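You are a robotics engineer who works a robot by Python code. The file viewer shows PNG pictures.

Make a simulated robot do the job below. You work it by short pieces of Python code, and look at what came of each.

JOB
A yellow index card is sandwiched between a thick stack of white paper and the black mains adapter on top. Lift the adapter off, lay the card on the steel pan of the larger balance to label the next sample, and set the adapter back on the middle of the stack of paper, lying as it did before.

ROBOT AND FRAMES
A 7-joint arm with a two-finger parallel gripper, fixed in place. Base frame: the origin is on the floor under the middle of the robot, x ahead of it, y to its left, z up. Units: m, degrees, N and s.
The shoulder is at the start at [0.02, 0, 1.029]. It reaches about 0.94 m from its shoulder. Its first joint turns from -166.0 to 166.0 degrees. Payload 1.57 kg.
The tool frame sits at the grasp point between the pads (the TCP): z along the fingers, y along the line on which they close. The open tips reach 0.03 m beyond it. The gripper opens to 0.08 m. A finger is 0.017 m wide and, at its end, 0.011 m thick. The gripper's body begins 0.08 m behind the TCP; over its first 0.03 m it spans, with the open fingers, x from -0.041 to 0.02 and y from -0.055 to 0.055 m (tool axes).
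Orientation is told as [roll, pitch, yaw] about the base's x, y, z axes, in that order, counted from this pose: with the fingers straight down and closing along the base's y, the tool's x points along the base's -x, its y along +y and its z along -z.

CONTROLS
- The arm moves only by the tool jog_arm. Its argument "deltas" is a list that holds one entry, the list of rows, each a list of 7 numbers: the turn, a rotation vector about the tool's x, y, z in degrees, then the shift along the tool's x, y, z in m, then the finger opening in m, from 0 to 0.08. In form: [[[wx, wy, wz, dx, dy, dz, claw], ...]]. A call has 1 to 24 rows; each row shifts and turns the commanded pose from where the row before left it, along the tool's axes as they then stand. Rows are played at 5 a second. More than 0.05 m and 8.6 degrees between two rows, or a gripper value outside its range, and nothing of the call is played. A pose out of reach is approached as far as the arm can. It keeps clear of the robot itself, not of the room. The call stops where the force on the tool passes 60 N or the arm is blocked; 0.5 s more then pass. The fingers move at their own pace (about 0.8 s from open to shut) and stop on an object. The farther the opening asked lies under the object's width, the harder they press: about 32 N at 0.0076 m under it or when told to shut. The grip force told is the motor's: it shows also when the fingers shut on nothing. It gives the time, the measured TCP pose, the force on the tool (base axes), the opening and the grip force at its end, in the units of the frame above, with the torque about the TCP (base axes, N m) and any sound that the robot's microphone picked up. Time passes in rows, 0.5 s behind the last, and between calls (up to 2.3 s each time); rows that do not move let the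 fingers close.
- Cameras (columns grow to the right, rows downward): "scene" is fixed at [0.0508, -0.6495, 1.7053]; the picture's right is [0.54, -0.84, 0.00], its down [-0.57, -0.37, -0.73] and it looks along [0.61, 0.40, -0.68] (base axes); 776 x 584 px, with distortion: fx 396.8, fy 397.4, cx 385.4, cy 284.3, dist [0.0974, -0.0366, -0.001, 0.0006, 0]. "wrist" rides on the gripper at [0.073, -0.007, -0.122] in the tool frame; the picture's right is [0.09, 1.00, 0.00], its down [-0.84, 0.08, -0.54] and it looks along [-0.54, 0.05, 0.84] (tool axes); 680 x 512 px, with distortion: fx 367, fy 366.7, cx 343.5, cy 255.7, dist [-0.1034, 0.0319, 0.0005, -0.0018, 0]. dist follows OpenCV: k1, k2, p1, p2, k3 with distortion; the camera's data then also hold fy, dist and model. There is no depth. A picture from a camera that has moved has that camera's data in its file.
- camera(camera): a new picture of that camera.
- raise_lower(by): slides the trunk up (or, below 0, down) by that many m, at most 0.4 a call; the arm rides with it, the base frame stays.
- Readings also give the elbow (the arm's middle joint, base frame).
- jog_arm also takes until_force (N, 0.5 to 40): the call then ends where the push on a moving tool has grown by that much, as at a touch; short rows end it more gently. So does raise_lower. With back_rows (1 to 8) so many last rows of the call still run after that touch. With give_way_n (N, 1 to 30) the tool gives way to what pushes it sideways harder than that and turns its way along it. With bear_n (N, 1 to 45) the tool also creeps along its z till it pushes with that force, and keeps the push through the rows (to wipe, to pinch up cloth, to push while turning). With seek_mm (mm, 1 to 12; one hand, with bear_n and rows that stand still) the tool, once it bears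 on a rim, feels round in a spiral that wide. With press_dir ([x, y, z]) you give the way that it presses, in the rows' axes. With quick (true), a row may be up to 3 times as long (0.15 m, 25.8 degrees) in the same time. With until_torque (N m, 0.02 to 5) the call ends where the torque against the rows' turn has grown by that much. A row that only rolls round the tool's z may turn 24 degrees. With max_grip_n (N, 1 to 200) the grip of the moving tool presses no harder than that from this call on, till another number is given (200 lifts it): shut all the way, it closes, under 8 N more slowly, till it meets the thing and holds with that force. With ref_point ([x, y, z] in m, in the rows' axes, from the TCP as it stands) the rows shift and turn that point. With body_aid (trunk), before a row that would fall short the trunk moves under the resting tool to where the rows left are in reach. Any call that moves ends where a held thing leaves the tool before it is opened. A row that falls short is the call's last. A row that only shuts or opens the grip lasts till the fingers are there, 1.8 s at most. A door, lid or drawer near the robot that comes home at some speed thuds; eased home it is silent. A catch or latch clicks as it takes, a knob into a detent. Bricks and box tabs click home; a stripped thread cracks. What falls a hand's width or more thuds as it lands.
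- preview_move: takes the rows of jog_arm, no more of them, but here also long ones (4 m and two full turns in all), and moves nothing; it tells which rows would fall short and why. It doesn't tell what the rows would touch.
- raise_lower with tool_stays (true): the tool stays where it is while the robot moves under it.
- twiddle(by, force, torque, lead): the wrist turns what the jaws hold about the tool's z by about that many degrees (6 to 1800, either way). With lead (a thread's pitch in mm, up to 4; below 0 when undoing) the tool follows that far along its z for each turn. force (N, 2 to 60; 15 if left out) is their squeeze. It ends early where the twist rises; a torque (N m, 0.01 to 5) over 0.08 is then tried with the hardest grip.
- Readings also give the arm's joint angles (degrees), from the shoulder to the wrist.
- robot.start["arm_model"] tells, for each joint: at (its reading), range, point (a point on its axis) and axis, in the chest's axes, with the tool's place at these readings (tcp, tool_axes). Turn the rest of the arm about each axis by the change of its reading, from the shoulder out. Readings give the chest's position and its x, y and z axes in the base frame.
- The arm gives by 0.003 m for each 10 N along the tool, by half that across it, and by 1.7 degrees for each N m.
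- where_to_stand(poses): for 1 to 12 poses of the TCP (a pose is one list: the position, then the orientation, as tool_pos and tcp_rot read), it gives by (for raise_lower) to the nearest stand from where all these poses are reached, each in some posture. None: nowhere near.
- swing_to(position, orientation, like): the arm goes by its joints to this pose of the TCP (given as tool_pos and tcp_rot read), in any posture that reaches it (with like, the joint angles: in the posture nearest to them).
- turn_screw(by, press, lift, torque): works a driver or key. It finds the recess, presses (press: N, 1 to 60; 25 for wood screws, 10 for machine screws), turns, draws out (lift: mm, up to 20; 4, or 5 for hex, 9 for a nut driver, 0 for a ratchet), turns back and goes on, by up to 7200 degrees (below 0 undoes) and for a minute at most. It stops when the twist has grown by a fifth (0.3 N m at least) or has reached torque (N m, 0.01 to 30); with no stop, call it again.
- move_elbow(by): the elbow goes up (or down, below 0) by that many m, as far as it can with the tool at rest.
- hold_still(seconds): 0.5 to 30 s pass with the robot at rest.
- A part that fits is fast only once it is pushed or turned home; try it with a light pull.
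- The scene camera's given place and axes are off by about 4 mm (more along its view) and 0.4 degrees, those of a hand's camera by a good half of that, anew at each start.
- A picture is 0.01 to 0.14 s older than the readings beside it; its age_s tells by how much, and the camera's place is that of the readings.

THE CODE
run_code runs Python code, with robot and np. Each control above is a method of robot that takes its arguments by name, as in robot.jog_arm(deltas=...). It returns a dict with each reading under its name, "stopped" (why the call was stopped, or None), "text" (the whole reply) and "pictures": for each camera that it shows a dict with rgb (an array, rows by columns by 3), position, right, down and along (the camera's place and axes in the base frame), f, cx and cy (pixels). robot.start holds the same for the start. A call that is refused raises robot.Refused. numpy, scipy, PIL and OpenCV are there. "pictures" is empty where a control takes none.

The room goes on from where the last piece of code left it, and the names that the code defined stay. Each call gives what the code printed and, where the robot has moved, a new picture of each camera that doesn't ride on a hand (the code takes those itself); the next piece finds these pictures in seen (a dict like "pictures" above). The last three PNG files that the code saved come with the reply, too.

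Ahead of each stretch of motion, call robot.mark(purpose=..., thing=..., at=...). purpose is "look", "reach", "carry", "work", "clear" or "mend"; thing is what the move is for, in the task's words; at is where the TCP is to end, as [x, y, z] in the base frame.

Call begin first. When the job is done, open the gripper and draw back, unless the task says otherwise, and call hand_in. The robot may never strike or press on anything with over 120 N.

Request:
begin()

```text
The code runs in /workdir/runs/start0.
t: 0.0
tool_pos: [0.1209, -0.3942, 1.2692]
tcp_rot: [0.0, 0.0, 0.0]
ft_force: [0.8, -0.8, 0.1]
moment: [0.0, 0.02, -0.03]
width: 0.08
grasp_force: 0.0
joint angles: [68.2, 5.9, -8.6, 71.6, 0.9, 102.6, -76.5]
elbow: [0.0402, -0.0693, 1.3857]
trunk travel left (down, up): [-0.044, 0.071]
chest position: [-0.0001, -0.0004, 1.0292]
chest axes: [[1.0, 0.0, 0.0], [0.0, 1.0, 0.0], [0.0, 0.0, 1.0]]
at 0 s; pictures: scene
```

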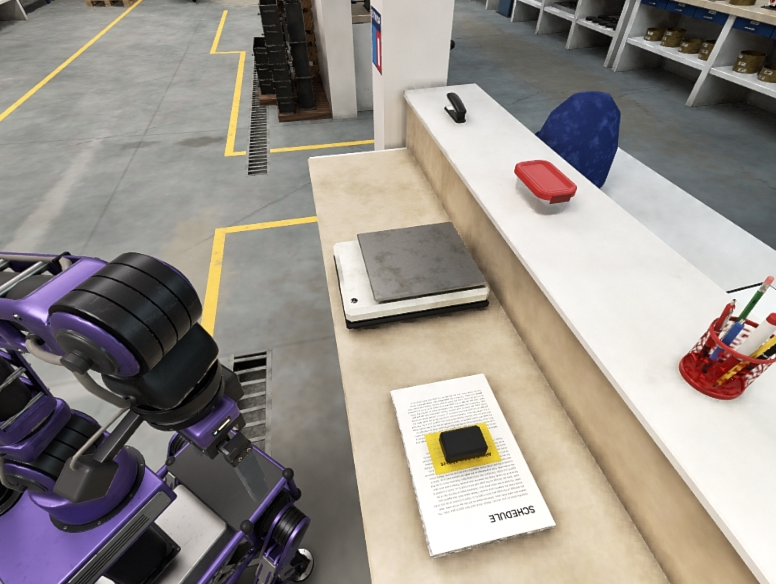

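```python
from PIL import Image
import cv2, json
print({k:(v if k not in('pictures',) else None) for k,v in robot.start.items()})
sc=robot.start['pictures']['scene']
print({k:v for k,v in sc.items() if k!='rgb'})
im=Image.fromarray(sc['rgb']); im.save('s0.png')
im.crop((370,350,590,570)).resize((1100,1100),Image.LANCZOS).save('s0c.png')
w=robot.camera(camera='wrist')
wp=w['pictures']['wrist']
print({k:v for k,v in wp.items() if k!='rgb'})
Image.fromarray(wp['rgb']).save('w0.png')
im.crop((310,190,510,350)).resize((1200,960),Image.LANCZOS).save('s0d.png')
```

```text
{'stopped': None, 'text': 't: 0.0\ntool_pos: [0.1209, -0.3942, 1.2692]\ntcp_rot: [0.0, 0.0, 0.0]\nft_force: [0.8, -0.8, 0.1]\nmoment: [0.0, 0.02, -0.03]\nwidth: 0.08\ngrasp_force: 0.0\njoint angles: [68.2, 5.9, -8.6, 71.6, 0.9, 102.6, -76.5]\nelbow: [0.0402, -0.0693, 1.3857]\ntrunk travel left (down, up): [-0.044, 0.071]\nchest position: [-0.0001, -0.0004, 1.0292]\nchest axes: [[1.0, 0.0, 0.0], [0.0, 1.0, 0.0], [0.0, 0.0, 1.0]]', 't': 0.0, 'tool_pos': [0.1209, -0.3942, 1.2692], 'tcp_rot': [0.0, 0.0, 0.0], 'ft_force': [0.8, -0.8, 0.1], 'moment': [0.0, 0.02, -0.03], 'width': 0.08, 'grasp_force': 0.0, 'joint angles': [68.2, 5.9, -8.6, 71.6, 0.9, 102.6, -76.5], 'elbow': [0.0402, -0.0693, 1.3857], 'trunk travel left (down, up)': [-0.044, 0.071], 'chest position': [-0.0001, -0.0004, 1.0292], 'chest axes': [[1.0, 0.0, 0.0], [0.0, 1.0, 0.0], [0.0, 0.0, 1.0]], 'pictures': None, 'arm_model': {'at': [68.16, 5.9, -8.57, 71.61, 0.9, 102.55, -76.5], 'range': [[-164.0, 164.0], [-84.0, 118.0], [-147.0, 147.0], [2.0, 147.0], [-164.0, 164.0], [-115.0, 115.0], [-172.0, 172.0]], 'point': [[0.02, 0.0, -0.15], [0.02, 0.0, 0.0], [0.0241, -0.0103, 0.1074], [0.0419, -0.0692, 0.3544], [0.0662, -0.1678, 0.4139], [0.1204, -0.3937, 0.4657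], [0.1204, -0.3937, 0.3957]], 'axis': [[0.0, 0.0, -1.0], [0.9283, 0.3719, 0.0], [0.0382, -0.0954, 0.9947], [0.973, 0.2302, -0.0153], [0.2279, -0.9491, 0.2174], [0.9724, 0.2335, 0.0001], [0.0001, 0.0, -1.0]], 'slides': [False, False, False, False, False, False, False], 'tcp': [0.1205, -0.3937, 0.2407], 'tool_axes': [[-1.0, 0.0, -0.0001], [0.0, 1.0, 0.0], [0.0001, 0.0, -1.0]]}}
{'position': array([ 0.0508, -0.6495,  1.7053]), 'right': array([ 0.5445, -0.8388,  0.    ]), 'down': array([-0.5745, -0.3729, -0.7286]), 'along': array([ 0.6111,  0.3967, -0.6849]), 'f': 396.8, 'cx': 385.4, 'cy': 284.3, 'fy': 397.4, 'dist': array([ 0.0974, -0.0366, -0.001 ,  0.0006,  0.    ]), 'model': 'radial', 'age_s': 0.094}
{'position': array([ 0.0461, -0.4004,  1.3923]), 'right': array([-9.150e-02,  9.958e-01, -3.000e-04]), 'down': array([0.8374, 0.0771, 0.5412]), 'along': array([ 0.5389,  0.0492, -0.8409]), 'f': 367.0, 'cx': 343.5, 'cy': 255.7, 'fy': 366.7, 'dist': array([-0.1034,  0.0319,  0.0005, -0.0018,  0.    ]), 'model': 'radial', 'age_s': 0.112}
at 0 s; pictures: s0c.png, w0.png, s0d.png
```

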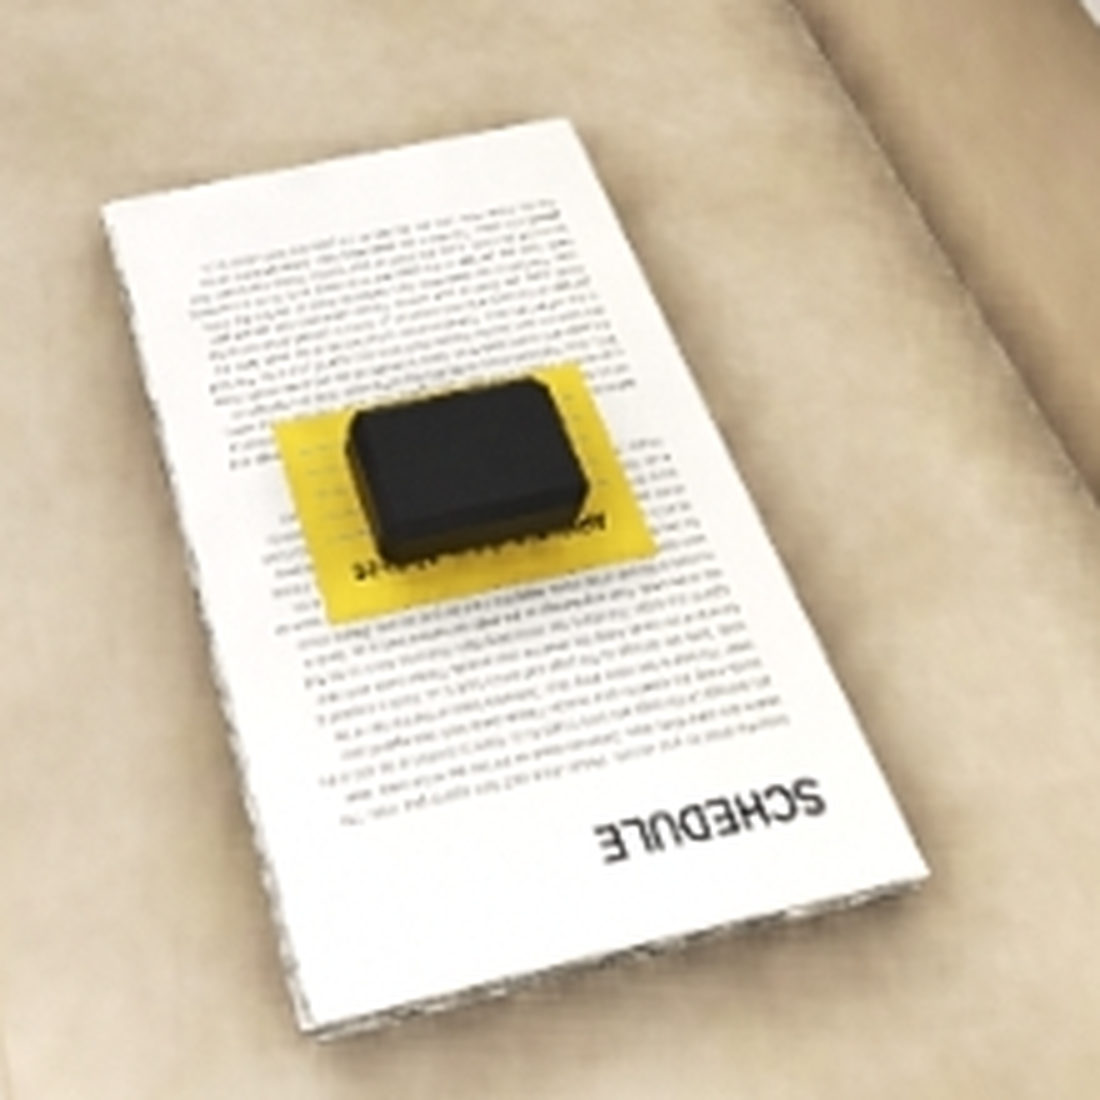

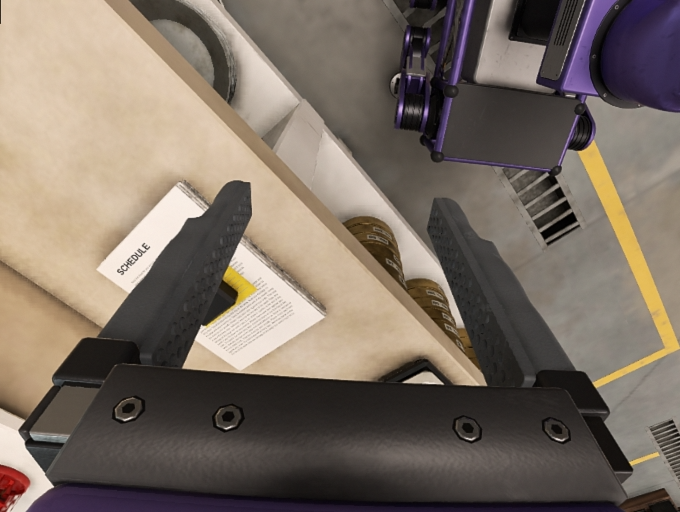

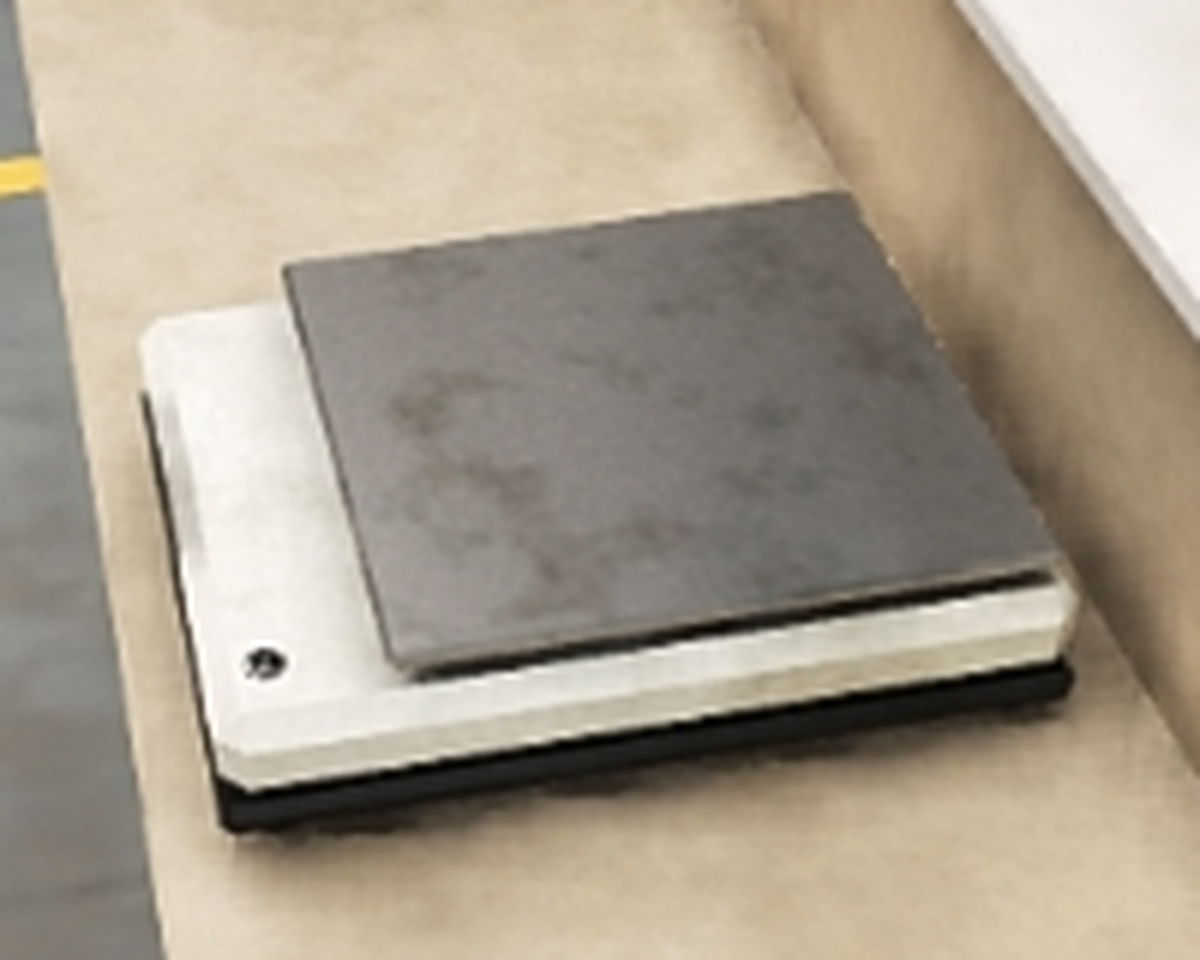

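```python
def crop(p,box,s,name):
    im=Image.fromarray(p['rgb']).crop(box)
    im=im.resize((im.width*s,im.height*s),Image.BICUBIC); im.save(name)
crop(wp,(80,160,340,390),5,'w0c.png')
def ray(p,u,v):
    K=np.array([[p['f'],0,p['cx']],[0,p.get('fy',p['f']),p['cy']],[0,0,1]])
    x,y=cv2.undistortPointsIter(np.array([[[u,v]]],float),K,np.array(p['dist'],float),None,None,(3,100,1e-9))[0,0]
    d=x*np.array(p['right'])+y*np.array(p['down'])+np.array(p['along'])
    return np.array(p['position'],float),d/np.linalg.norm(d)
def onz(p,u,v,z):
    o,d=ray(p,u,v); return o+d*(z-o[2])/d[2]
def tri(*obs):
    A=np.zeros((3,3));b=np.zeros(3);R=[]
    for p,u,v in obs:
        o,d=ray(p,u,v);M=np.eye(3)-np.outer(d,d);A+=M;b+=M@o;R.append((o,M))
    X=np.linalg.solve(A,b)
    return X,[float(np.linalg.norm(M@(X-o))) for o,M in R]
def proj(p,X):
    X=np.atleast_2d(X)-p['position']
    c=np.stack([X@p['right'],X@p['down'],X@p['along']],1)
    K=np.array([[p['f'],0,p['cx']],[0,p.get('fy',p['f']),p['cy']],[0,0,1]])
    return cv2.projectPoints(c,np.zeros(3),np.zeros(3),K,np.array(p['dist'],float))[0][:,0]
np.set_printoptions(precision=4,suppress=True)
crop(sc,(0,0,776,584),2,'s0big.png')
```

```text
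at 0 s; pictures: w0c.png, s0big.png
```

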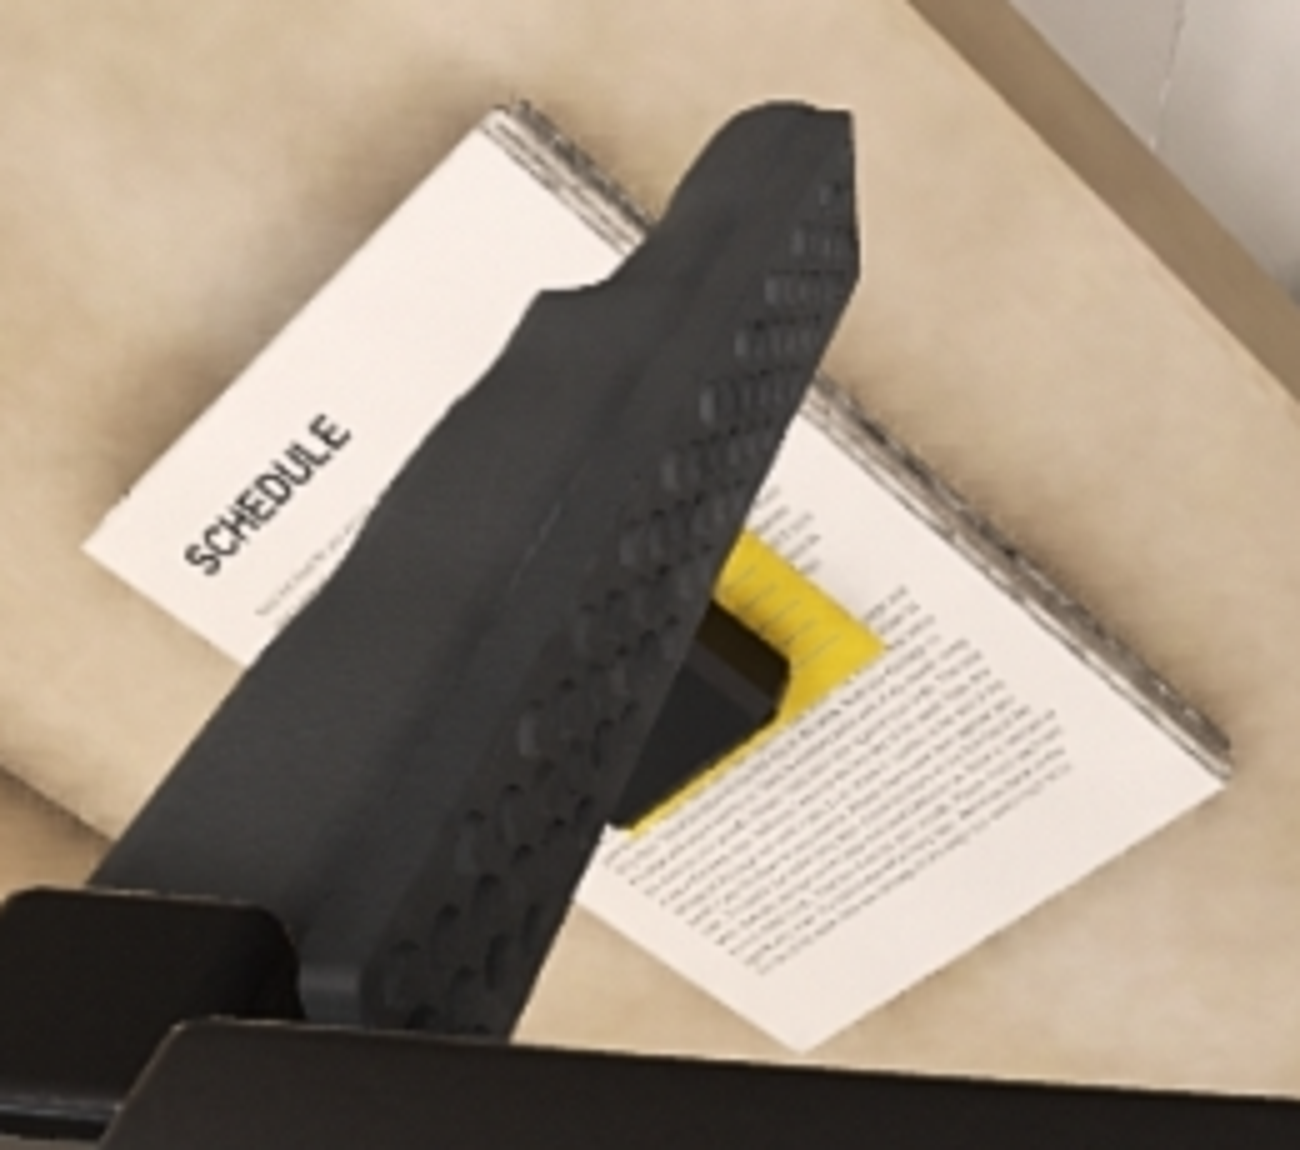

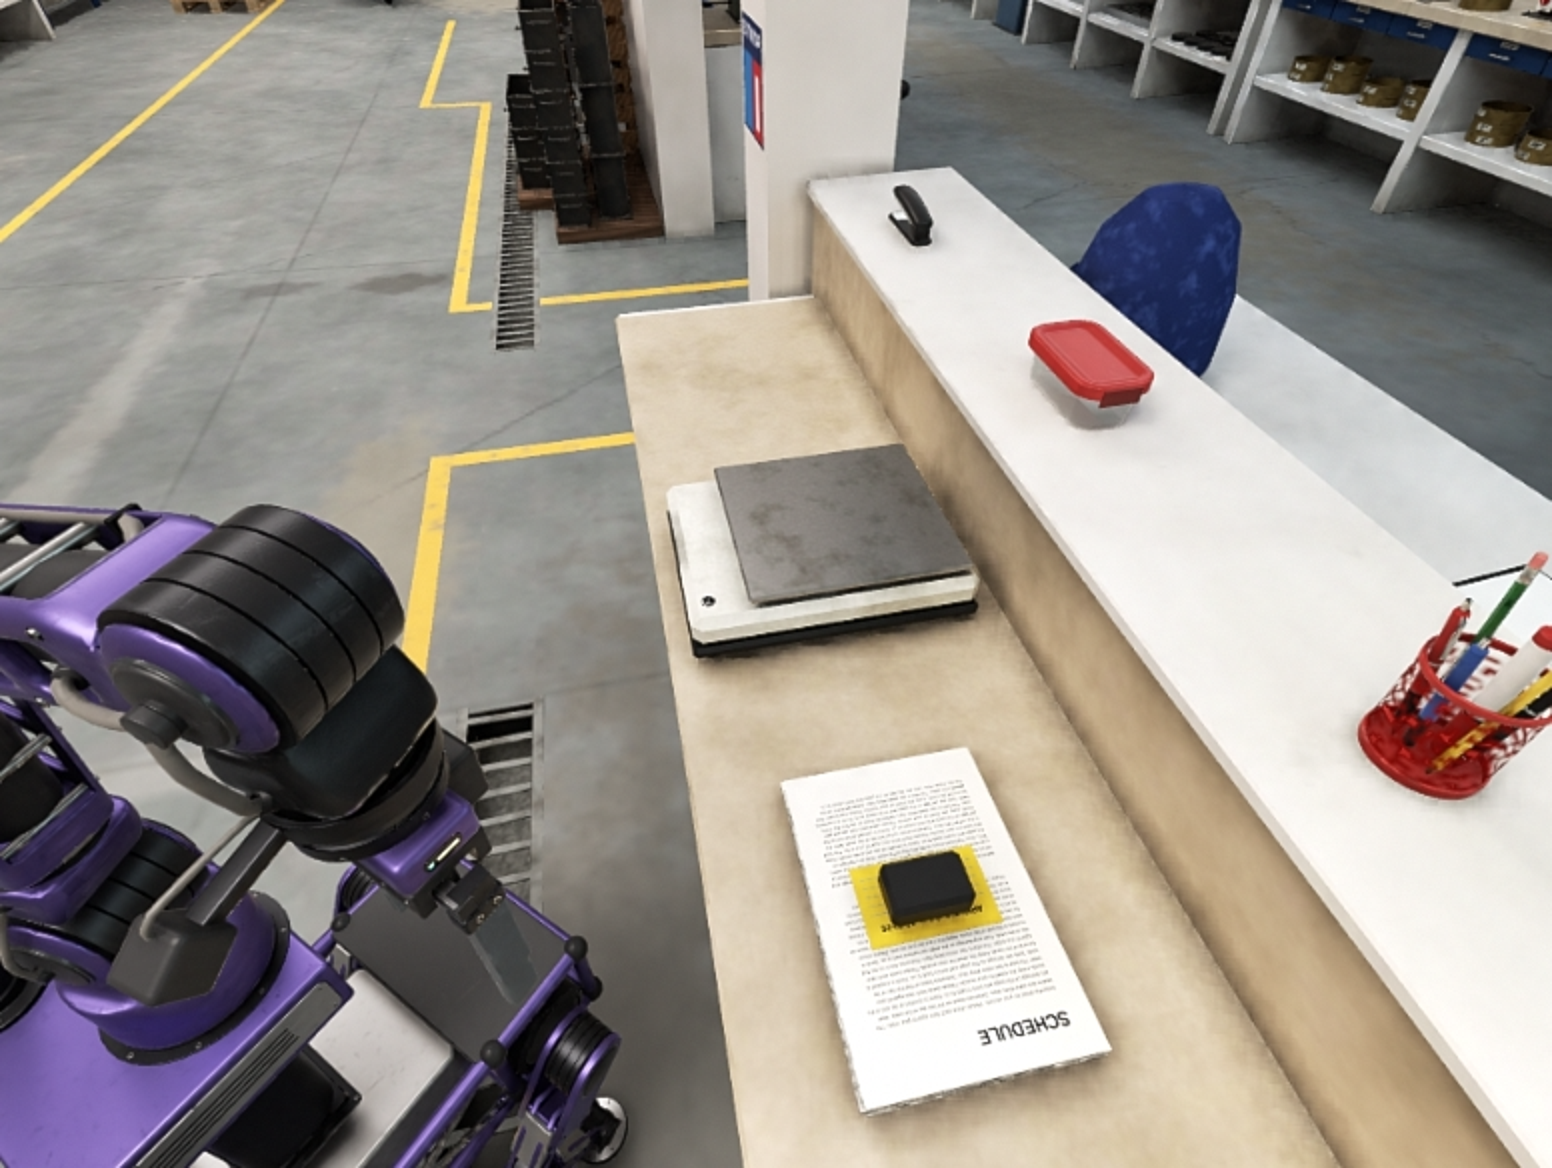

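```python
def cp(box,s):
    return lambda X,Y:(box[0]+(X+.5)/s-.5, box[1]+(Y+.5)/s-.5)
S=cp((370,350),5);W=cp((80,160),5)
pts={'A':((930,873),(80,546)),'B':((303,1030),(482,122)),'C':((103,205),(1226,786)),'D':((568,118),(802,1053)),'card':((272,423),(887,648))}
P={}
for k,(a,b) in pts.items():
    X,e=tri((sc,*S(*a)),(wp,*W(*b)));P[k]=X;print(k,X,e)
for a,b in ['AB','BC','CD','DA']: print(a,b,np.linalg.norm(P[a]-P[b]))
```

```text
A [ 0.4021 -0.7652  0.9306] [0.0007006201967828472, 0.000700620196782752]
B [ 0.2453 -0.6097  0.9321] [0.001429113624341419, 0.0014291136243413025]
C [ 0.4607 -0.3952  0.9344] [0.0024631838587208066, 0.0024631838587208976]
D [ 0.6178 -0.5477  0.9299] [0.0021782251224445014, 0.0021782251224448236]
card [ 0.415  -0.5054  0.9327] [0.0013437833624763966, 0.0013437833624762308]
A B 0.22089973704230115
B C 0.303958333667668
C D 0.2189668788819755
D A 0.30632208457169346
at 0 s; pictures: none, as the robot has not moved
```

```python
z=0.932
cc=[onz(sc,*S(*a),z) for a in [(272,423),(578,361),(657,551),(328,626)]]
for i in range(4): print(cc[i],np.linalg.norm(cc[i]-cc[(i+1)%4]))
print('card centre',np.mean(cc,0),'stack',np.mean([onz(sc,*S(*pts[k][0]),z) for k in 'ABCD'],0))
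for zz in (0.955,0.96):
    ac=[onz(sc,*S(*a),zz) for a in [(358,408),(530,376),(572,480),(392,525)]]
    print(zz,np.array(ac),[np.linalg.norm(ac[i]-ac[(i+1)%4]) for i in range(4)],np.mean(ac,0))
# counter edge
for zz in (0.90,0.91,0.92):
    print(zz,[onz(sc,u,v,zz) for u,v in [(309,158),(372,583),(407,148),(668,583)]])
    print('   w',[onz(wp,u,v,zz) for u,v in [(108,0),(262,160),(339,239)]])
S2=cp((310,190),6)
for zz in (0.95,0.97,0.99):
    pc=[onz(sc,*S2(*a),zz) for a in [(283,266),(850,192),(1060,555),(392,662)]]
    print(zz,np.array(pc),[np.linalg.norm(pc[i]-pc[(i+1)%4]) for i in range(4)],np.mean(pc,0))
print([onz(sc,*S2(*a),0.912) for a in [(228,832),(1072,697)]])
```

```text
[ 0.4141 -0.5061  0.932 ] 0.13044286418293477
[ 0.5066 -0.5981  0.932 ] 0.07706609591304282
[ 0.4514 -0.6519  0.932 ] 0.13089707082033877
[ 0.3578 -0.5604  0.932 ] 0.07824891030240984
card centre [ 0.4325 -0.5792  0.932 ] stack [ 0.4297 -0.5804  0.932 ]
0.955 [[ 0.4272 -0.5356  0.955 ]
 [ 0.4766 -0.5863  0.955 ]
 [ 0.4469 -0.6159  0.955 ]
 [ 0.3937 -0.5666  0.955 ]] [np.float64(0.07082016102891203), np.float64(0.04195597121050143), np.float64(0.07250868033856304), np.float64(0.045584034332115976)] [ 0.4361 -0.5761  0.955 ]
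0.96 [[ 0.4247 -0.5364  0.96  ]
 [ 0.4738 -0.5868  0.96  ]
 [ 0.4442 -0.6161  0.96  ]
 [ 0.3915 -0.5671  0.96  ]] [np.float64(0.0703482154003041), np.float64(0.04167637657361959), np.float64(0.07202548241547527), np.float64(0.04528026227872321)] [ 0.4336 -0.5766  0.96  ]
0.9 [array([1.2644, 0.5384, 0.9   ]), array([ 0.1688, -0.5469,  0.9   ]), array([1.5862, 0.2294, 0.9   ]), array([ 0.4316, -0.9387,  0.9   ])]
   w [array([ 0.0353, -0.6746,  0.9   ]), array([ 0.2154, -0.4978,  0.9   ]), array([ 0.3316, -0.3814,  0.9   ])]
0.91 [array([1.2493, 0.5236, 0.91  ]), array([ 0.1673, -0.5482,  0.91  ]), array([1.5671, 0.2185, 0.91  ]), array([ 0.4269, -0.9351,  0.91  ])]
   w [array([ 0.0356, -0.669 ,  0.91  ]), array([ 0.212 , -0.4958,  0.91  ]), array([ 0.3258, -0.3817,  0.91  ])]
0.92 [array([1.2342, 0.5089, 0.92  ]), array([ 0.1658, -0.5495,  0.92  ]), array([1.5481, 0.2076, 0.92  ]), array([ 0.4222, -0.9315,  0.92  ])]
   w [array([ 0.0358, -0.6635,  0.92  ]), array([ 0.2085, -0.4938,  0.92  ]), array([ 0.32  , -0.3821,  0.92  ])]
0.95 [[ 0.8721 -0.0069  0.95  ]
 [ 1.098  -0.2301  0.95  ]
 [ 0.8847 -0.4421  0.95  ]
 [ 0.6586 -0.2216  0.95  ]] [np.float64(0.3176249367272348), np.float64(0.30075898951573166), np.float64(0.3158373429805382), np.float64(0.30283482564972336)] [ 0.8783 -0.2252  0.95  ]
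0.97 [[ 0.8503 -0.0239  0.97  ]
 [ 1.0703 -0.2413  0.97  ]
 [ 0.8626 -0.4476  0.97  ]
 [ 0.6425 -0.233   0.97  ]] [np.float64(0.30921437306439276), np.float64(0.29279502845348543), np.float64(0.3074741139859522), np.float64(0.2948158973920847)] [ 0.8564 -0.2364  0.97  ]
0.99 [[ 0.8286 -0.0409  0.99  ]
 [ 1.0426 -0.2524  0.99  ]
 [ 0.8405 -0.4531  0.99  ]
 [ 0.6264 -0.2443  0.99  ]] [np.float64(0.30080380940155044), np.float64(0.2848310673912391), np.float64(0.29911088499136634), np.float64(0.286796969134446)] [ 0.8345 -0.2477  0.99  ]
[array([ 0.5648, -0.1983,  0.912 ]), array([ 0.8402, -0.4734,  0.912 ])]
at 0 s; pictures: none, as the robot has not moved
```

```python
from scipy.spatial.transform import Rotation as Rot, Slerp
R0=np.diag([-1.,1,-1])
def rpy2R(r): return Rot.from_euler('xyz',r,degrees=True).as_matrix()@R0
def R2rpy(R): return Rot.from_matrix(R@R0.T).as_euler('xyz',degrees=True)
state=dict(robot.start)
def cur(): return np.array(state['tool_pos'],float),rpy2R(state['tcp_rot'])
def rows_from(poses,start=None):
    p,R=start if start is not None else cur()
    rows=[]
    for q,Q,g in poses:
        w=Rot.from_matrix(R.T@Q).as_rotvec(degrees=True); d=R.T@(np.array(q)-p)
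        rows.append([*map(float,w),*map(float,d),float(g)]); p,R=np.array(q),Q
    return rows
def path(wps,g0,start=None,vmax=0.035,wmax=7.5,smooth=0.25,nmin=3,ramp=0.3):
    # flowing path through (pos,R,grip) waypoints with rounded corners and eased ends
    p,R=start if start is not None else cur()
    Ps=[p]+[np.array(w[0],float) for w in wps];Rs=[R]+[w[1] for w in wps];Gs=[g0]+[w[2] for w in wps]
    T=[0]
    for i in range(len(wps)):
        T.append(T[-1]+max(np.linalg.norm(Ps[i+1]-Ps[i])/vmax,np.degrees(Rot.from_matrix(Rs[i].T@Rs[i+1]).magnitude())/wmax,1e-3))
    T=np.array(T);Ps=np.array(Ps);sl=Slerp(T,Rot.from_matrix(np.array(Rs)))
    lin=lambda t:np.array([np.interp(t,T,Ps[:,k]) for k in range(3)])
    def pos(t):
        for i in range(1,len(T)-1):
            r=2*smooth*min(T[i]-T[i-1],T[i+1]-T[i])
            if r>0 and abs(t-T[i])<r:
                s=(t-T[i]+r)/(2*r)
                return (1-s)**2*lin(T[i]-r)+2*s*(1-s)*Ps[i]+s*s*lin(T[i]+r)
        return lin(t)
    n=max(nmin,int(np.ceil(T[-1]+2)))
    v=np.minimum(1,np.minimum(np.arange(n)+1,n-np.arange(n))/3.0); s=np.cumsum(v)/v.sum()
    return [(pos(t),sl(t).as_matrix(),float(np.interp(t,T,Gs))) for t in np.clip(s*T[-1],0,T[-1])]
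def go(poses,start=None,**kw):
    global state
    rows=rows_from(poses,start)
    r=robot.jog_arm(deltas=[rows],**kw); state=r; print(len(rows),'rows\n'+r['text']); return r
Rg=rpy2R([0,0,-45])
ps=path([([0.425,-0.569,1.075],Rg,0.08)],0.08)
print(robot.preview_move(deltas=[rows_from(ps)])['text'])
a=np.array([0.7071,0.7071,0]); n_in=np.array([0.7071,-0.7071,0]); up=np.array([0,0,1.])
def Rside(head,tilt,sgn):
    h=np.array([np.cos(np.radians(head)),np.sin(np.radians(head)),0]);t=np.radians(tilt)
    zz=h*np.cos(t)-up*np.sin(t); yy=sgn*(up*np.cos(t)+h*np.sin(t)); return np.stack([np.cross(yy,zz),yy,zz],1)
for sgn in (1,-1):
    for pp,hh,tt in [([0.315,-0.465,0.935],-45,5),([0.78,-0.22,1.03],-20,22),([0.76,-0.21,1.03],-20,55),([0.78,-0.20,1.03],-45,22),([0.76,-0.18,1.03],-45,55)]:
        print(sgn,pp,hh,tt,robot.where_to_stand(poses=[[*pp,*map(float,R2rpy(Rside(hh,tt,sgn)))]])['text'])
```

```text
would fall short: row 12, 13, 14 (row 12: the arm is stretched; short by 0.032 m and 4.0 degrees; no clear posture reaches the last pose from here; it does with the tool turned by [-21.0, -21.0, 0.0] degrees about the base axes; with body_aid the robot looks for a place from which the rows are in reach)
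1 [0.315, -0.465, 0.935] -45 5 by: 0.0
1 [0.78, -0.22, 1.03] -20 22 by: 0.0
1 [0.76, -0.21, 1.03] -20 55 by: 0.0
1 [0.78, -0.2, 1.03] -45 22 by: 0.0
1 [0.76, -0.18, 1.03] -45 55 by: None
-1 [0.315, -0.465, 0.935] -45 5 by: 0.0
-1 [0.78, -0.22, 1.03] -20 22 by: 0.0
-1 [0.76, -0.21, 1.03] -20 55 by: 0.0
-1 [0.78, -0.2, 1.03] -45 22 by: 0.0
-1 [0.76, -0.18, 1.03] -45 55 by: None
at 0 s; pictures: scene
```

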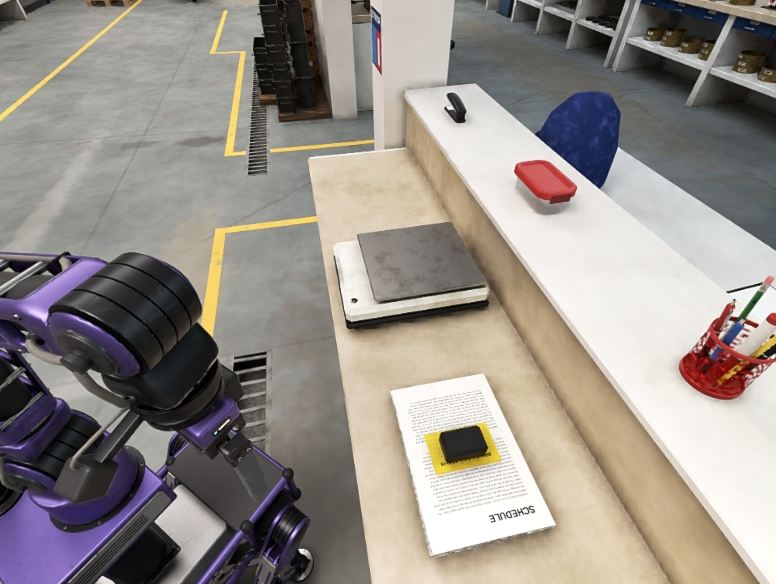

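```python
def Rtop(lean,head=-45):
    h=np.array([np.cos(np.radians(head)),np.sin(np.radians(head)),0]);t=np.radians(lean)
    zz=h*np.sin(t)-up*np.cos(t); yy=np.cross(up,h); return np.stack([np.cross(yy,zz),yy,zz],1)
c0=np.array([0.433,-0.578,0])
for L in (15,20,25,30):
    R=Rtop(L)
    wps=[(c0+up*0.97-R[:,2]*0.10,R,.08),(c0+up*0.97,R,.08),(c0+up*1.02,R,.08),(c0+a*0.25-n_in*0.04+up*1.02,R,.08),(c0+a*0.25-n_in*0.04+up*0.95,R,.08),(c0+n_in*0.03+up*1.02,R,.08)]
    print(L,R2rpy(R),robot.preview_move(deltas=[rows_from(wps)])['text'])
```

```text
15 [  0. -15. -45.] every row is in reach
20 [ -0. -20. -45.] every row is in reach
25 [  0. -25. -45.] every row is in reach
30 [  0. -30. -45.] every row is in reach
at 0 s; pictures: scene
```

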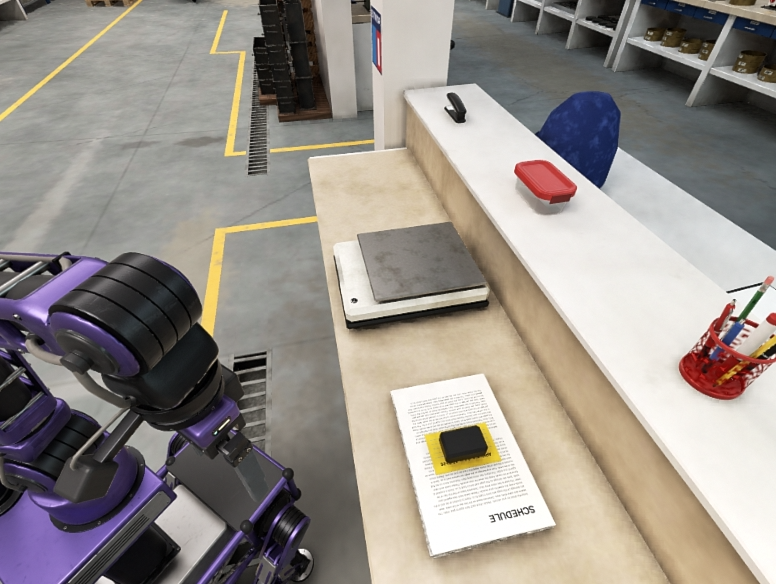

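```python
Rg=Rtop(20)
pre=c0+up*0.97-Rg[:,2]*0.09
robot.mark(purpose='reach',thing='black mains adapter',at=[0.425,-0.570,0.968])
go(path([(pre,Rg,0.08)],0.08))
w1=robot.camera(camera='wrist')['pictures']['wrist']
print({k:v for k,v in w1.items() if k!='rgb'})
crop(w1,(0,0,680,512),2,'w1.png')
```

```text
14 rows
t: 3.3
tool_pos: [0.4081, -0.5549, 1.0555]
tcp_rot: [-0.3, -19.8, -45.0]
ft_force: [-0.1, -0.2, 0.4]
moment: [-0.03, 0.01, 0.02]
width: 0.08
grasp_force: 0.1
joint angles: [51.2, 38.6, -9.3, 61.0, 11.3, 61.6, -16.3]
elbow: [0.1732, -0.2014, 1.2879]
joints allow a turn about the tool's z of: [200.0, -170.0]
trunk travel left (down, up): [-0.044, 0.071]
chest position: [-0.0002, -0.0004, 1.0293]
chest axes: [[1.0, 0.0, 0.0001], [0.0, 1.0, -0.0001], [-0.0001, 0.0001, 1.0]]
{'position': array([ 0.3248, -0.4813,  1.1466]), 'right': array([ 0.6421,  0.7659, -0.0332]), 'down': array([ 0.4833, -0.3707,  0.7931]), 'along': array([ 0.595 , -0.5253, -0.6082]), 'f': 367.0, 'cx': 343.5, 'cy': 255.7, 'fy': 366.7, 'dist': array([-0.1034,  0.0319,  0.0005, -0.0018,  0.    ]), 'model': 'radial', 'age_s': 0.11}
at 3 s; pictures: scene, w1.png
```

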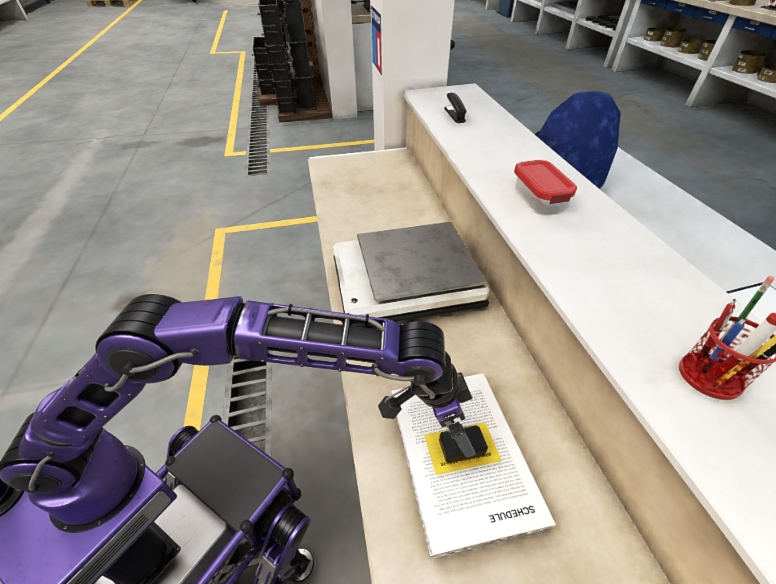

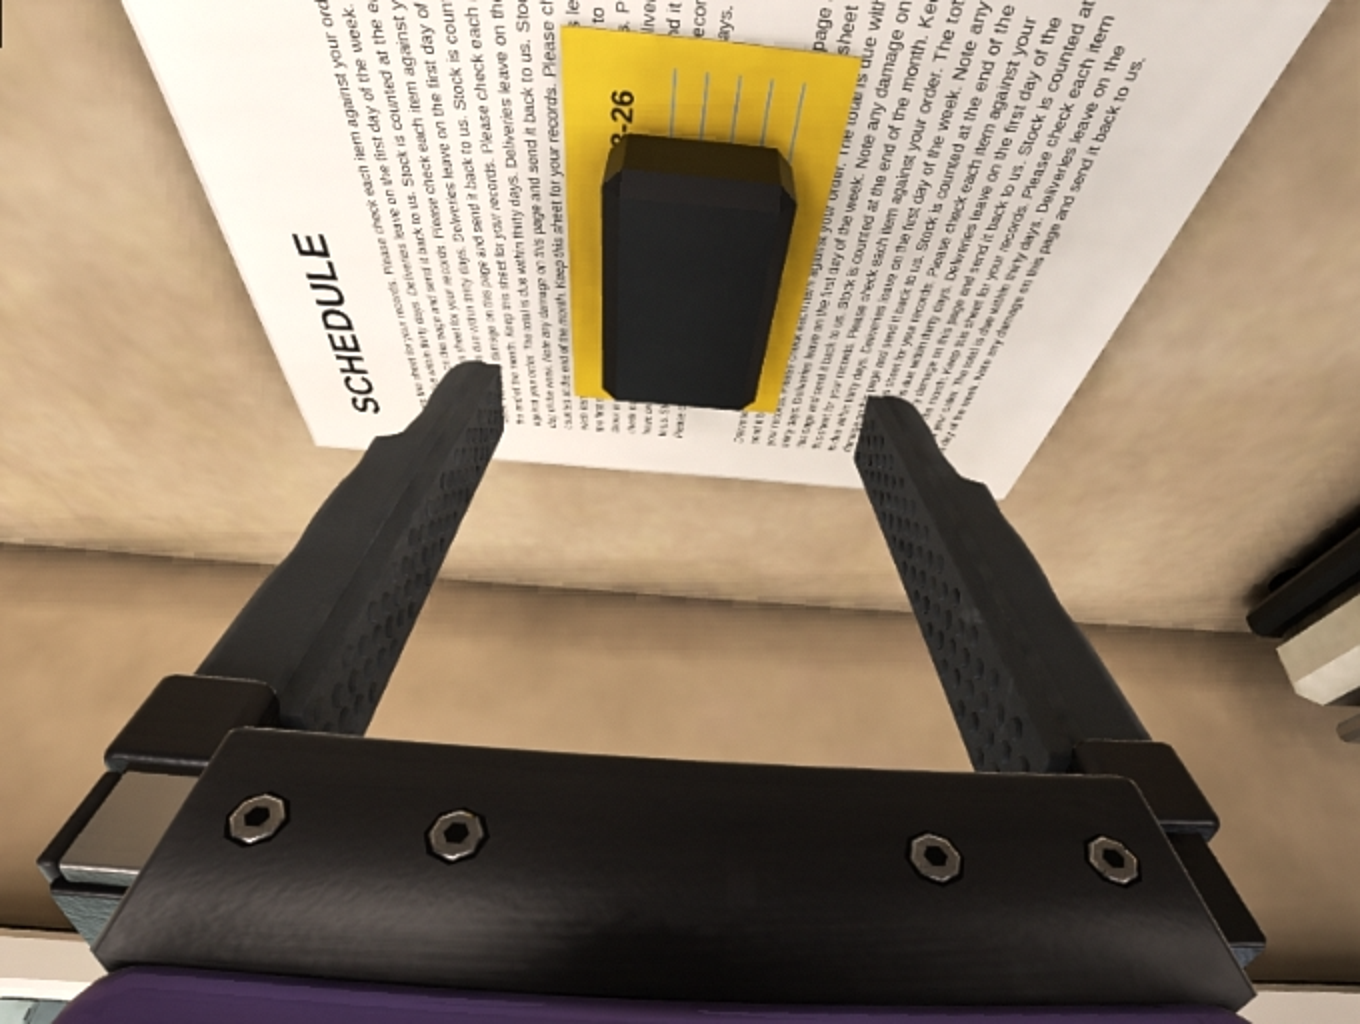

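```python
F=cp((0,0),2)
print('A',tri((wp,*W(80,546)),(w1,*F(316,445))),tri((sc,*S(930,873)),(w1,*F(316,445))))
print('D',tri((wp,*W(802,1053)),(w1,*F(1003,499))),tri((sc,*S(568,118)),(w1,*F(1003,499))))
print('card',tri((wp,*W(887,648)),(w1,*F(860,57))),tri((sc,*S(272,423)),(w1,*F(860,57))))
print('card2',tri((sc,*S(328,626)),(w1,*F(561,26))))
print('card3',tri((sc,*S(657,551)),(w1,*F(577,396))))
print('card4',tri((sc,*S(578,361)),(w1,*F(775,413))))
def loc(X): X=np.asarray(X); return np.array([(X-c0)@n_in,(X-c0)@a,X[2]])
for zz in (0.93,0.935,0.94):
    cc=[onz(w1,*F(*q),zz) for q in [(860,57),(775,413),(577,396),(561,26)]]
    print(zz,[loc(c) for c in cc],[round(np.linalg.norm(cc[i]-cc[(i+1)%4]),4) for i in range(4)],np.linalg.norm(onz(w1,*F(316,445),zz)-onz(w1,*F(1003,499),zz)))
def cropg(p,box,s,name,g=0.5):
    im=Image.fromarray((255*(p['rgb']/255.)**g).astype(np.uint8)).crop(box)
    im.resize((im.width*s,im.height*s),Image.BICUBIC).save(name)
cropg(w1,(260,0,450,230),5,'w1c.png')
cropg(sc,(420,410,510,480),12,'s0e.png')
```

```text
A (array([ 0.3919, -0.754 ,  0.9433]), [0.001070768913911009, 0.0010707689139109217]) (array([ 0.3963, -0.7643,  0.9358]), [0.0026049158080261245, 0.0026049158080261752])
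D (array([ 0.5963, -0.5394,  0.9483]), [0.0013933627367597441, 0.001393362736759791]) (array([ 0.6207, -0.5462,  0.9268]), [0.0032903944547077223, 0.003290394454707921])
card (array([ 0.3989, -0.4986,  0.955 ]), [0.0011601172814568544, 0.0011601172814568648]) (array([ 0.4189, -0.5021,  0.9138]), [0.003522856532774961, 0.0035228565327749474])
card2 (array([ 0.3547, -0.5589,  0.9318]), [0.003427205097038748, 0.003427205097038617])
card3 (array([ 0.4494, -0.652 ,  0.9333]), [0.0012051413134558557, 0.0012051413134560613])
card4 (array([ 0.5091, -0.5978,  0.9279]), [4.0129407817078753e-05, 4.012940781705888e-05])
0.93 [array([-0.0724,  0.0384,  0.93  ]), array([0.0658, 0.0393, 0.93  ]), array([ 0.0659, -0.0419,  0.93  ]), array([-0.0718, -0.0428,  0.93  ])] [np.float64(0.1382), np.float64(0.0813), np.float64(0.1377), np.float64(0.0813)] 0.3193054865223589
0.935 [array([-0.0741,  0.0374,  0.935 ]), array([0.0609, 0.0382, 0.935 ]), array([ 0.061 , -0.0412,  0.935 ]), array([-0.0735, -0.042 ,  0.935 ])] [np.float64(0.135), np.float64(0.0794), np.float64(0.1345), np.float64(0.0794)] 0.3119346304161179
0.94 [array([-0.0757,  0.0363,  0.94  ]), array([0.0561, 0.0372, 0.94  ]), array([ 0.0562, -0.0404,  0.94  ]), array([-0.0752, -0.0412,  0.94  ])] [np.float64(0.1318), np.float64(0.0775), np.float64(0.1313), np.float64(0.0775)] 0.3045637743098771
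at 3 s; pictures: w1c.png, s0e.png
```

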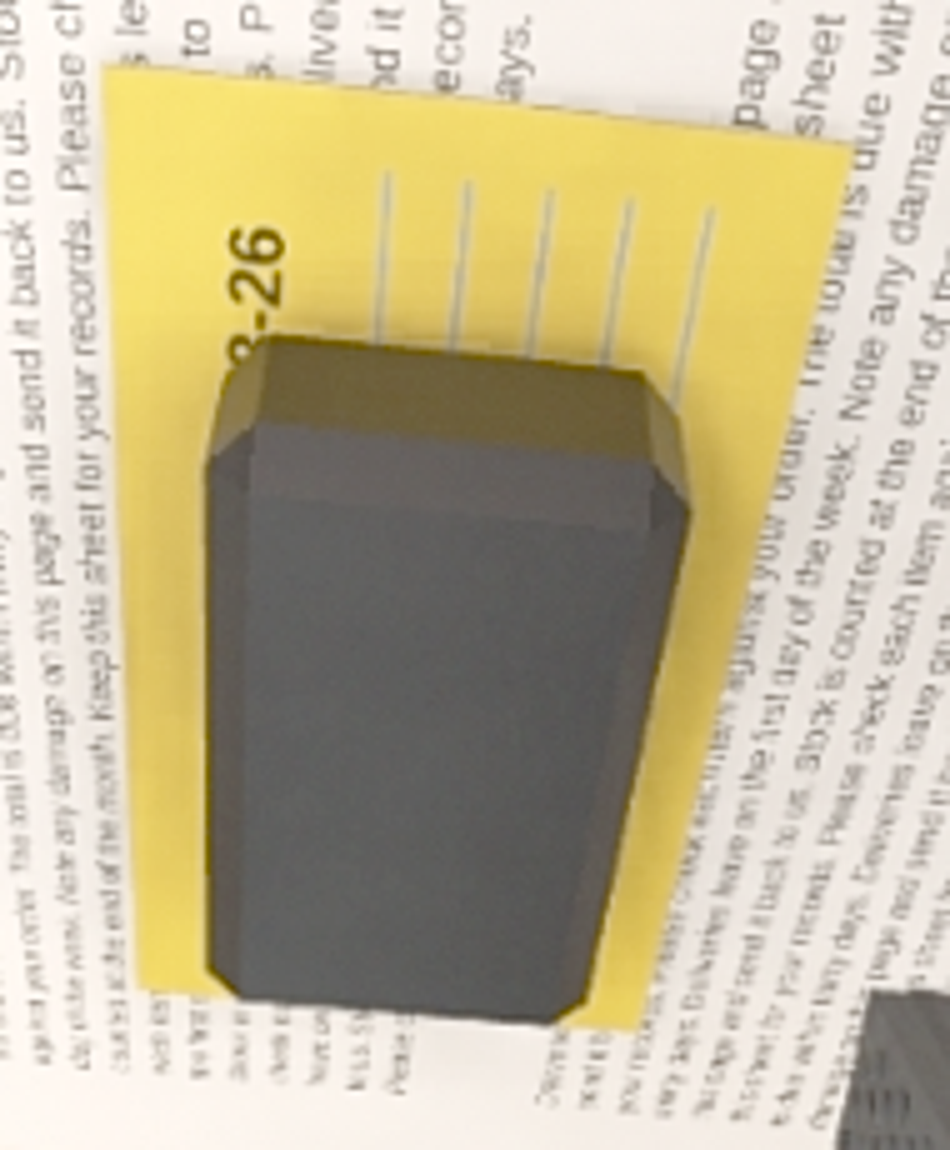

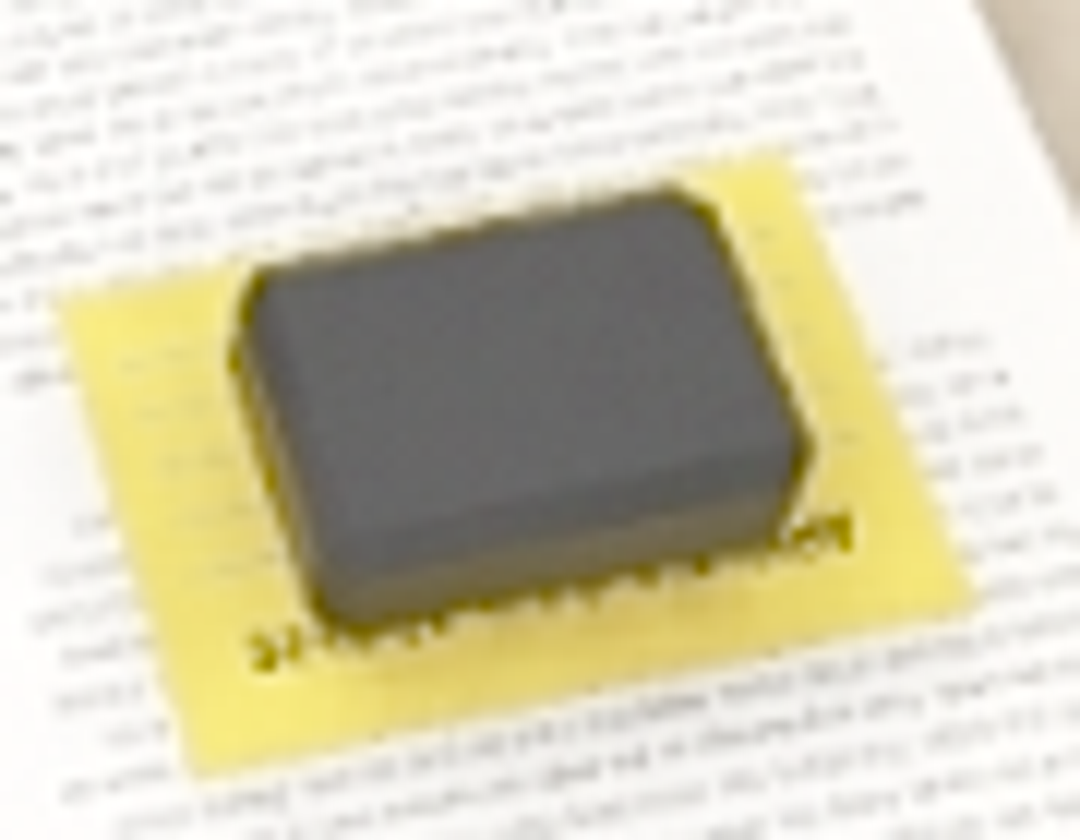

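```python
from scipy.optimize import least_squares
W1=cp((260,0),5); S3=cp((420,410),12)
def adj(p,e):
    q=dict(p);B=np.stack([p['right'],p['down'],p['along']],1)
    U,_,Vt=np.linalg.svd(B);B=U@Vt
    q['position']=np.array(p['position'])+B@e[:3];B2=B@Rot.from_rotvec(e[3:]).as_matrix()
    q['right'],q['down'],q['along']=B2.T;return q
def pt(cn,ca,yaw,dn,da,z):
    c,s=np.cos(yaw),np.sin(yaw)
    return c0+n_in*(cn+c*dn-s*da)+a*(ca+s*dn+c*da)+up*z
names=['z','sn','sa','sy','sW','sL','cn','ca','cy','cL','cW','an','aa','ay','aL','aW','aH','ac']
x0=np.array([.945,-.01,0,0,.21,.297,-.01,0,0,.127,.076,-.01,0,0,.075,.05,.028,.005])
def obs(x):
    v=dict(zip(names,x));O=[]
    st=lambda i,j:pt(v['sn'],v['sa'],v['sy'],i*v['sW']/2,j*v['sL']/2,v['z'])
    cd=lambda i,j:pt(v['cn'],v['ca'],v['cy'],i*v['cL']/2,j*v['cW']/2,v['z']+.0005)
    def ad(i,j,ci,cj,zz): return pt(v['an'],v['aa'],v['ay'],i*(v['aL']/2-ci*v['ac']),j*(v['aW']/2-cj*v['ac']),v['z']+zz)
    H,c=v['aH'],v['ac']
    for k,ij in zip('ABCD',[(1,-1),(-1,-1),(-1,1),(1,1)]):
        O+=[('s',st(*ij),S(*pts[k][0])),('w0',st(*ij),W(*pts[k][1]))]
    O+=[('w1',st(1,-1),F(316,445)),('w1',st(1,1),F(1003,499)),('w0',cd(-1,1),W(887,648))]
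    for ij,q,r in zip([(-1,1),(1,1),(1,-1),(-1,-1)],[(50,297),(785,145),(982,602),(193,783)],[(853,143),(638,1031),(143,990),(102,64)]):
        O+=[('s',cd(*ij),S3(*q)),('w1',cd(*ij),W1(*r))]
    for X,q in [(ad(-1,-1,1,1,H),(248,490)),(ad(-1,1,1,1,H),(645,528)),(ad(1,1,1,1,H),(553,1024)),(ad(1,-1,1,1,H),(243,997)),
                (ad(-1,-1,0,1,H-c),(254,422)),(ad(-1,1,0,1,H-c),(655,462)),(ad(-1,-1,0,1,c),(270,335)),(ad(-1,1,0,1,c),(640,372)),
                (ad(-1,-1,1,0,H-c),(207,467)),(ad(-1,1,1,0,H-c),(691,512)),(ad(1,1,1,0,H-c),(587,1002)),(ad(1,-1,1,0,H-c),(209,968))]:
        O.append(('w1',X,W1(*q)))
    for X,q in [(ad(1,1,1,1,H),(715,205)),(ad(1,-1,1,1,H),(785,430)),(ad(-1,-1,1,0,c),(355,630)),(ad(1,-1,1,0,c),(770,535))][2:]:
        O.append(('s',X,S3(*q)))
    return O
def res(y):
    x,es,ew=y[:18],y[18:24],y[24:30]
    C={'s':adj(sc,es),'w0':adj(wp,ew),'w1':adj(w1,ew)}
    r=[(proj(C[k],X)[0]-np.array(uv))/0.5 for k,X,uv in obs(x)]
    return np.concatenate(r+[es/np.array([.004,.004,.008,.007,.007,.007]),ew/np.array([.002,.002,.003,.004,.004,.004])])
o=least_squares(res,np.r_[x0,np.zeros(12)],x_scale=0.01)
sd=np.sqrt(np.diag(np.linalg.inv(o.jac.T@o.jac)))
for k,vv,s_ in zip(names,o.x,sd): print(k,round(vv,4),round(s_,4))
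print(o.x[18:24],o.x[24:],o.cost); print(np.round(o.fun[:-12]*.5,1))
es,ew=o.x[18:24],o.x[24:]
p,R=cur()
for sy in(-1,1):
  for sx in (-1,1): print(sx,sy,(proj(adj(w1,ew),p+R@np.array([sx*.0085,sy*.04,.03]))+.5)*2,(proj(w1,p+R@np.array([sx*.0085,sy*.04,.03]))+.5)*2)
```

```text
z 0.9444 0.0026
sn -0.0125 0.0017
sa -0.0023 0.0016
sy 0.0055 0.0033
sW 0.2117 0.0011
sL 0.2964 0.0015
cn -0.0109 0.0016
ca -0.0004 0.0015
cy 0.0066 0.0035
cL 0.1272 0.0008
cW 0.0755 0.0005
an -0.0106 0.0017
aa -0.0003 0.0015
ay 0.0067 0.0036
aL 0.0796 0.0006
aW 0.0496 0.0004
aH 0.0296 0.0004
ac 0.0048 0.0001
[-0.0001  0.0018  0.0104  0.0019 -0.0083  0.003 ] [ 0.0019  0.0014  0.0034  0.0019 -0.0006 -0.0017] 20.690591941781896
[-0.6  0.1  0.2  0.3  0.6 -0.6 -0.4  0.2 -0.5 -0.2  0.6 -0.9 -0.4 -0.4
 -0.4  0.3 -0.5 -0.1 -0.3  0.5  0.3 -0.2 -0.1  0.1 -0.2  0.1  0.1  0.1
  0.3  0.   0.3  0.1 -0.2 -0.1 -0.1 -0.4  0.1  0.   0.1  0.4  0.3  0.4
 -0.1 -0.2 -0.  -0.  -0.   0.4 -0.6  0.2  0.3 -0.1  0.5 -0.2 -0.1 -0.6
 -0.2 -0.3  0.2 -0.3  0.2  0.1 -0.5  0.6  1.   0.7]
-1 -1 [[504.0279 434.014 ]] [[515.0096 440.3635]]
1 -1 [[501.3952 364.6741]] [[512.8706 372.7317]]
-1 1 [[845.8499 462.475 ]] [[850.2006 467.6445]]
1 1 [[861.3023 396.4   ]] [[865.533  403.2188]]
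at 3 s; pictures: none, as the robot has not moved
```

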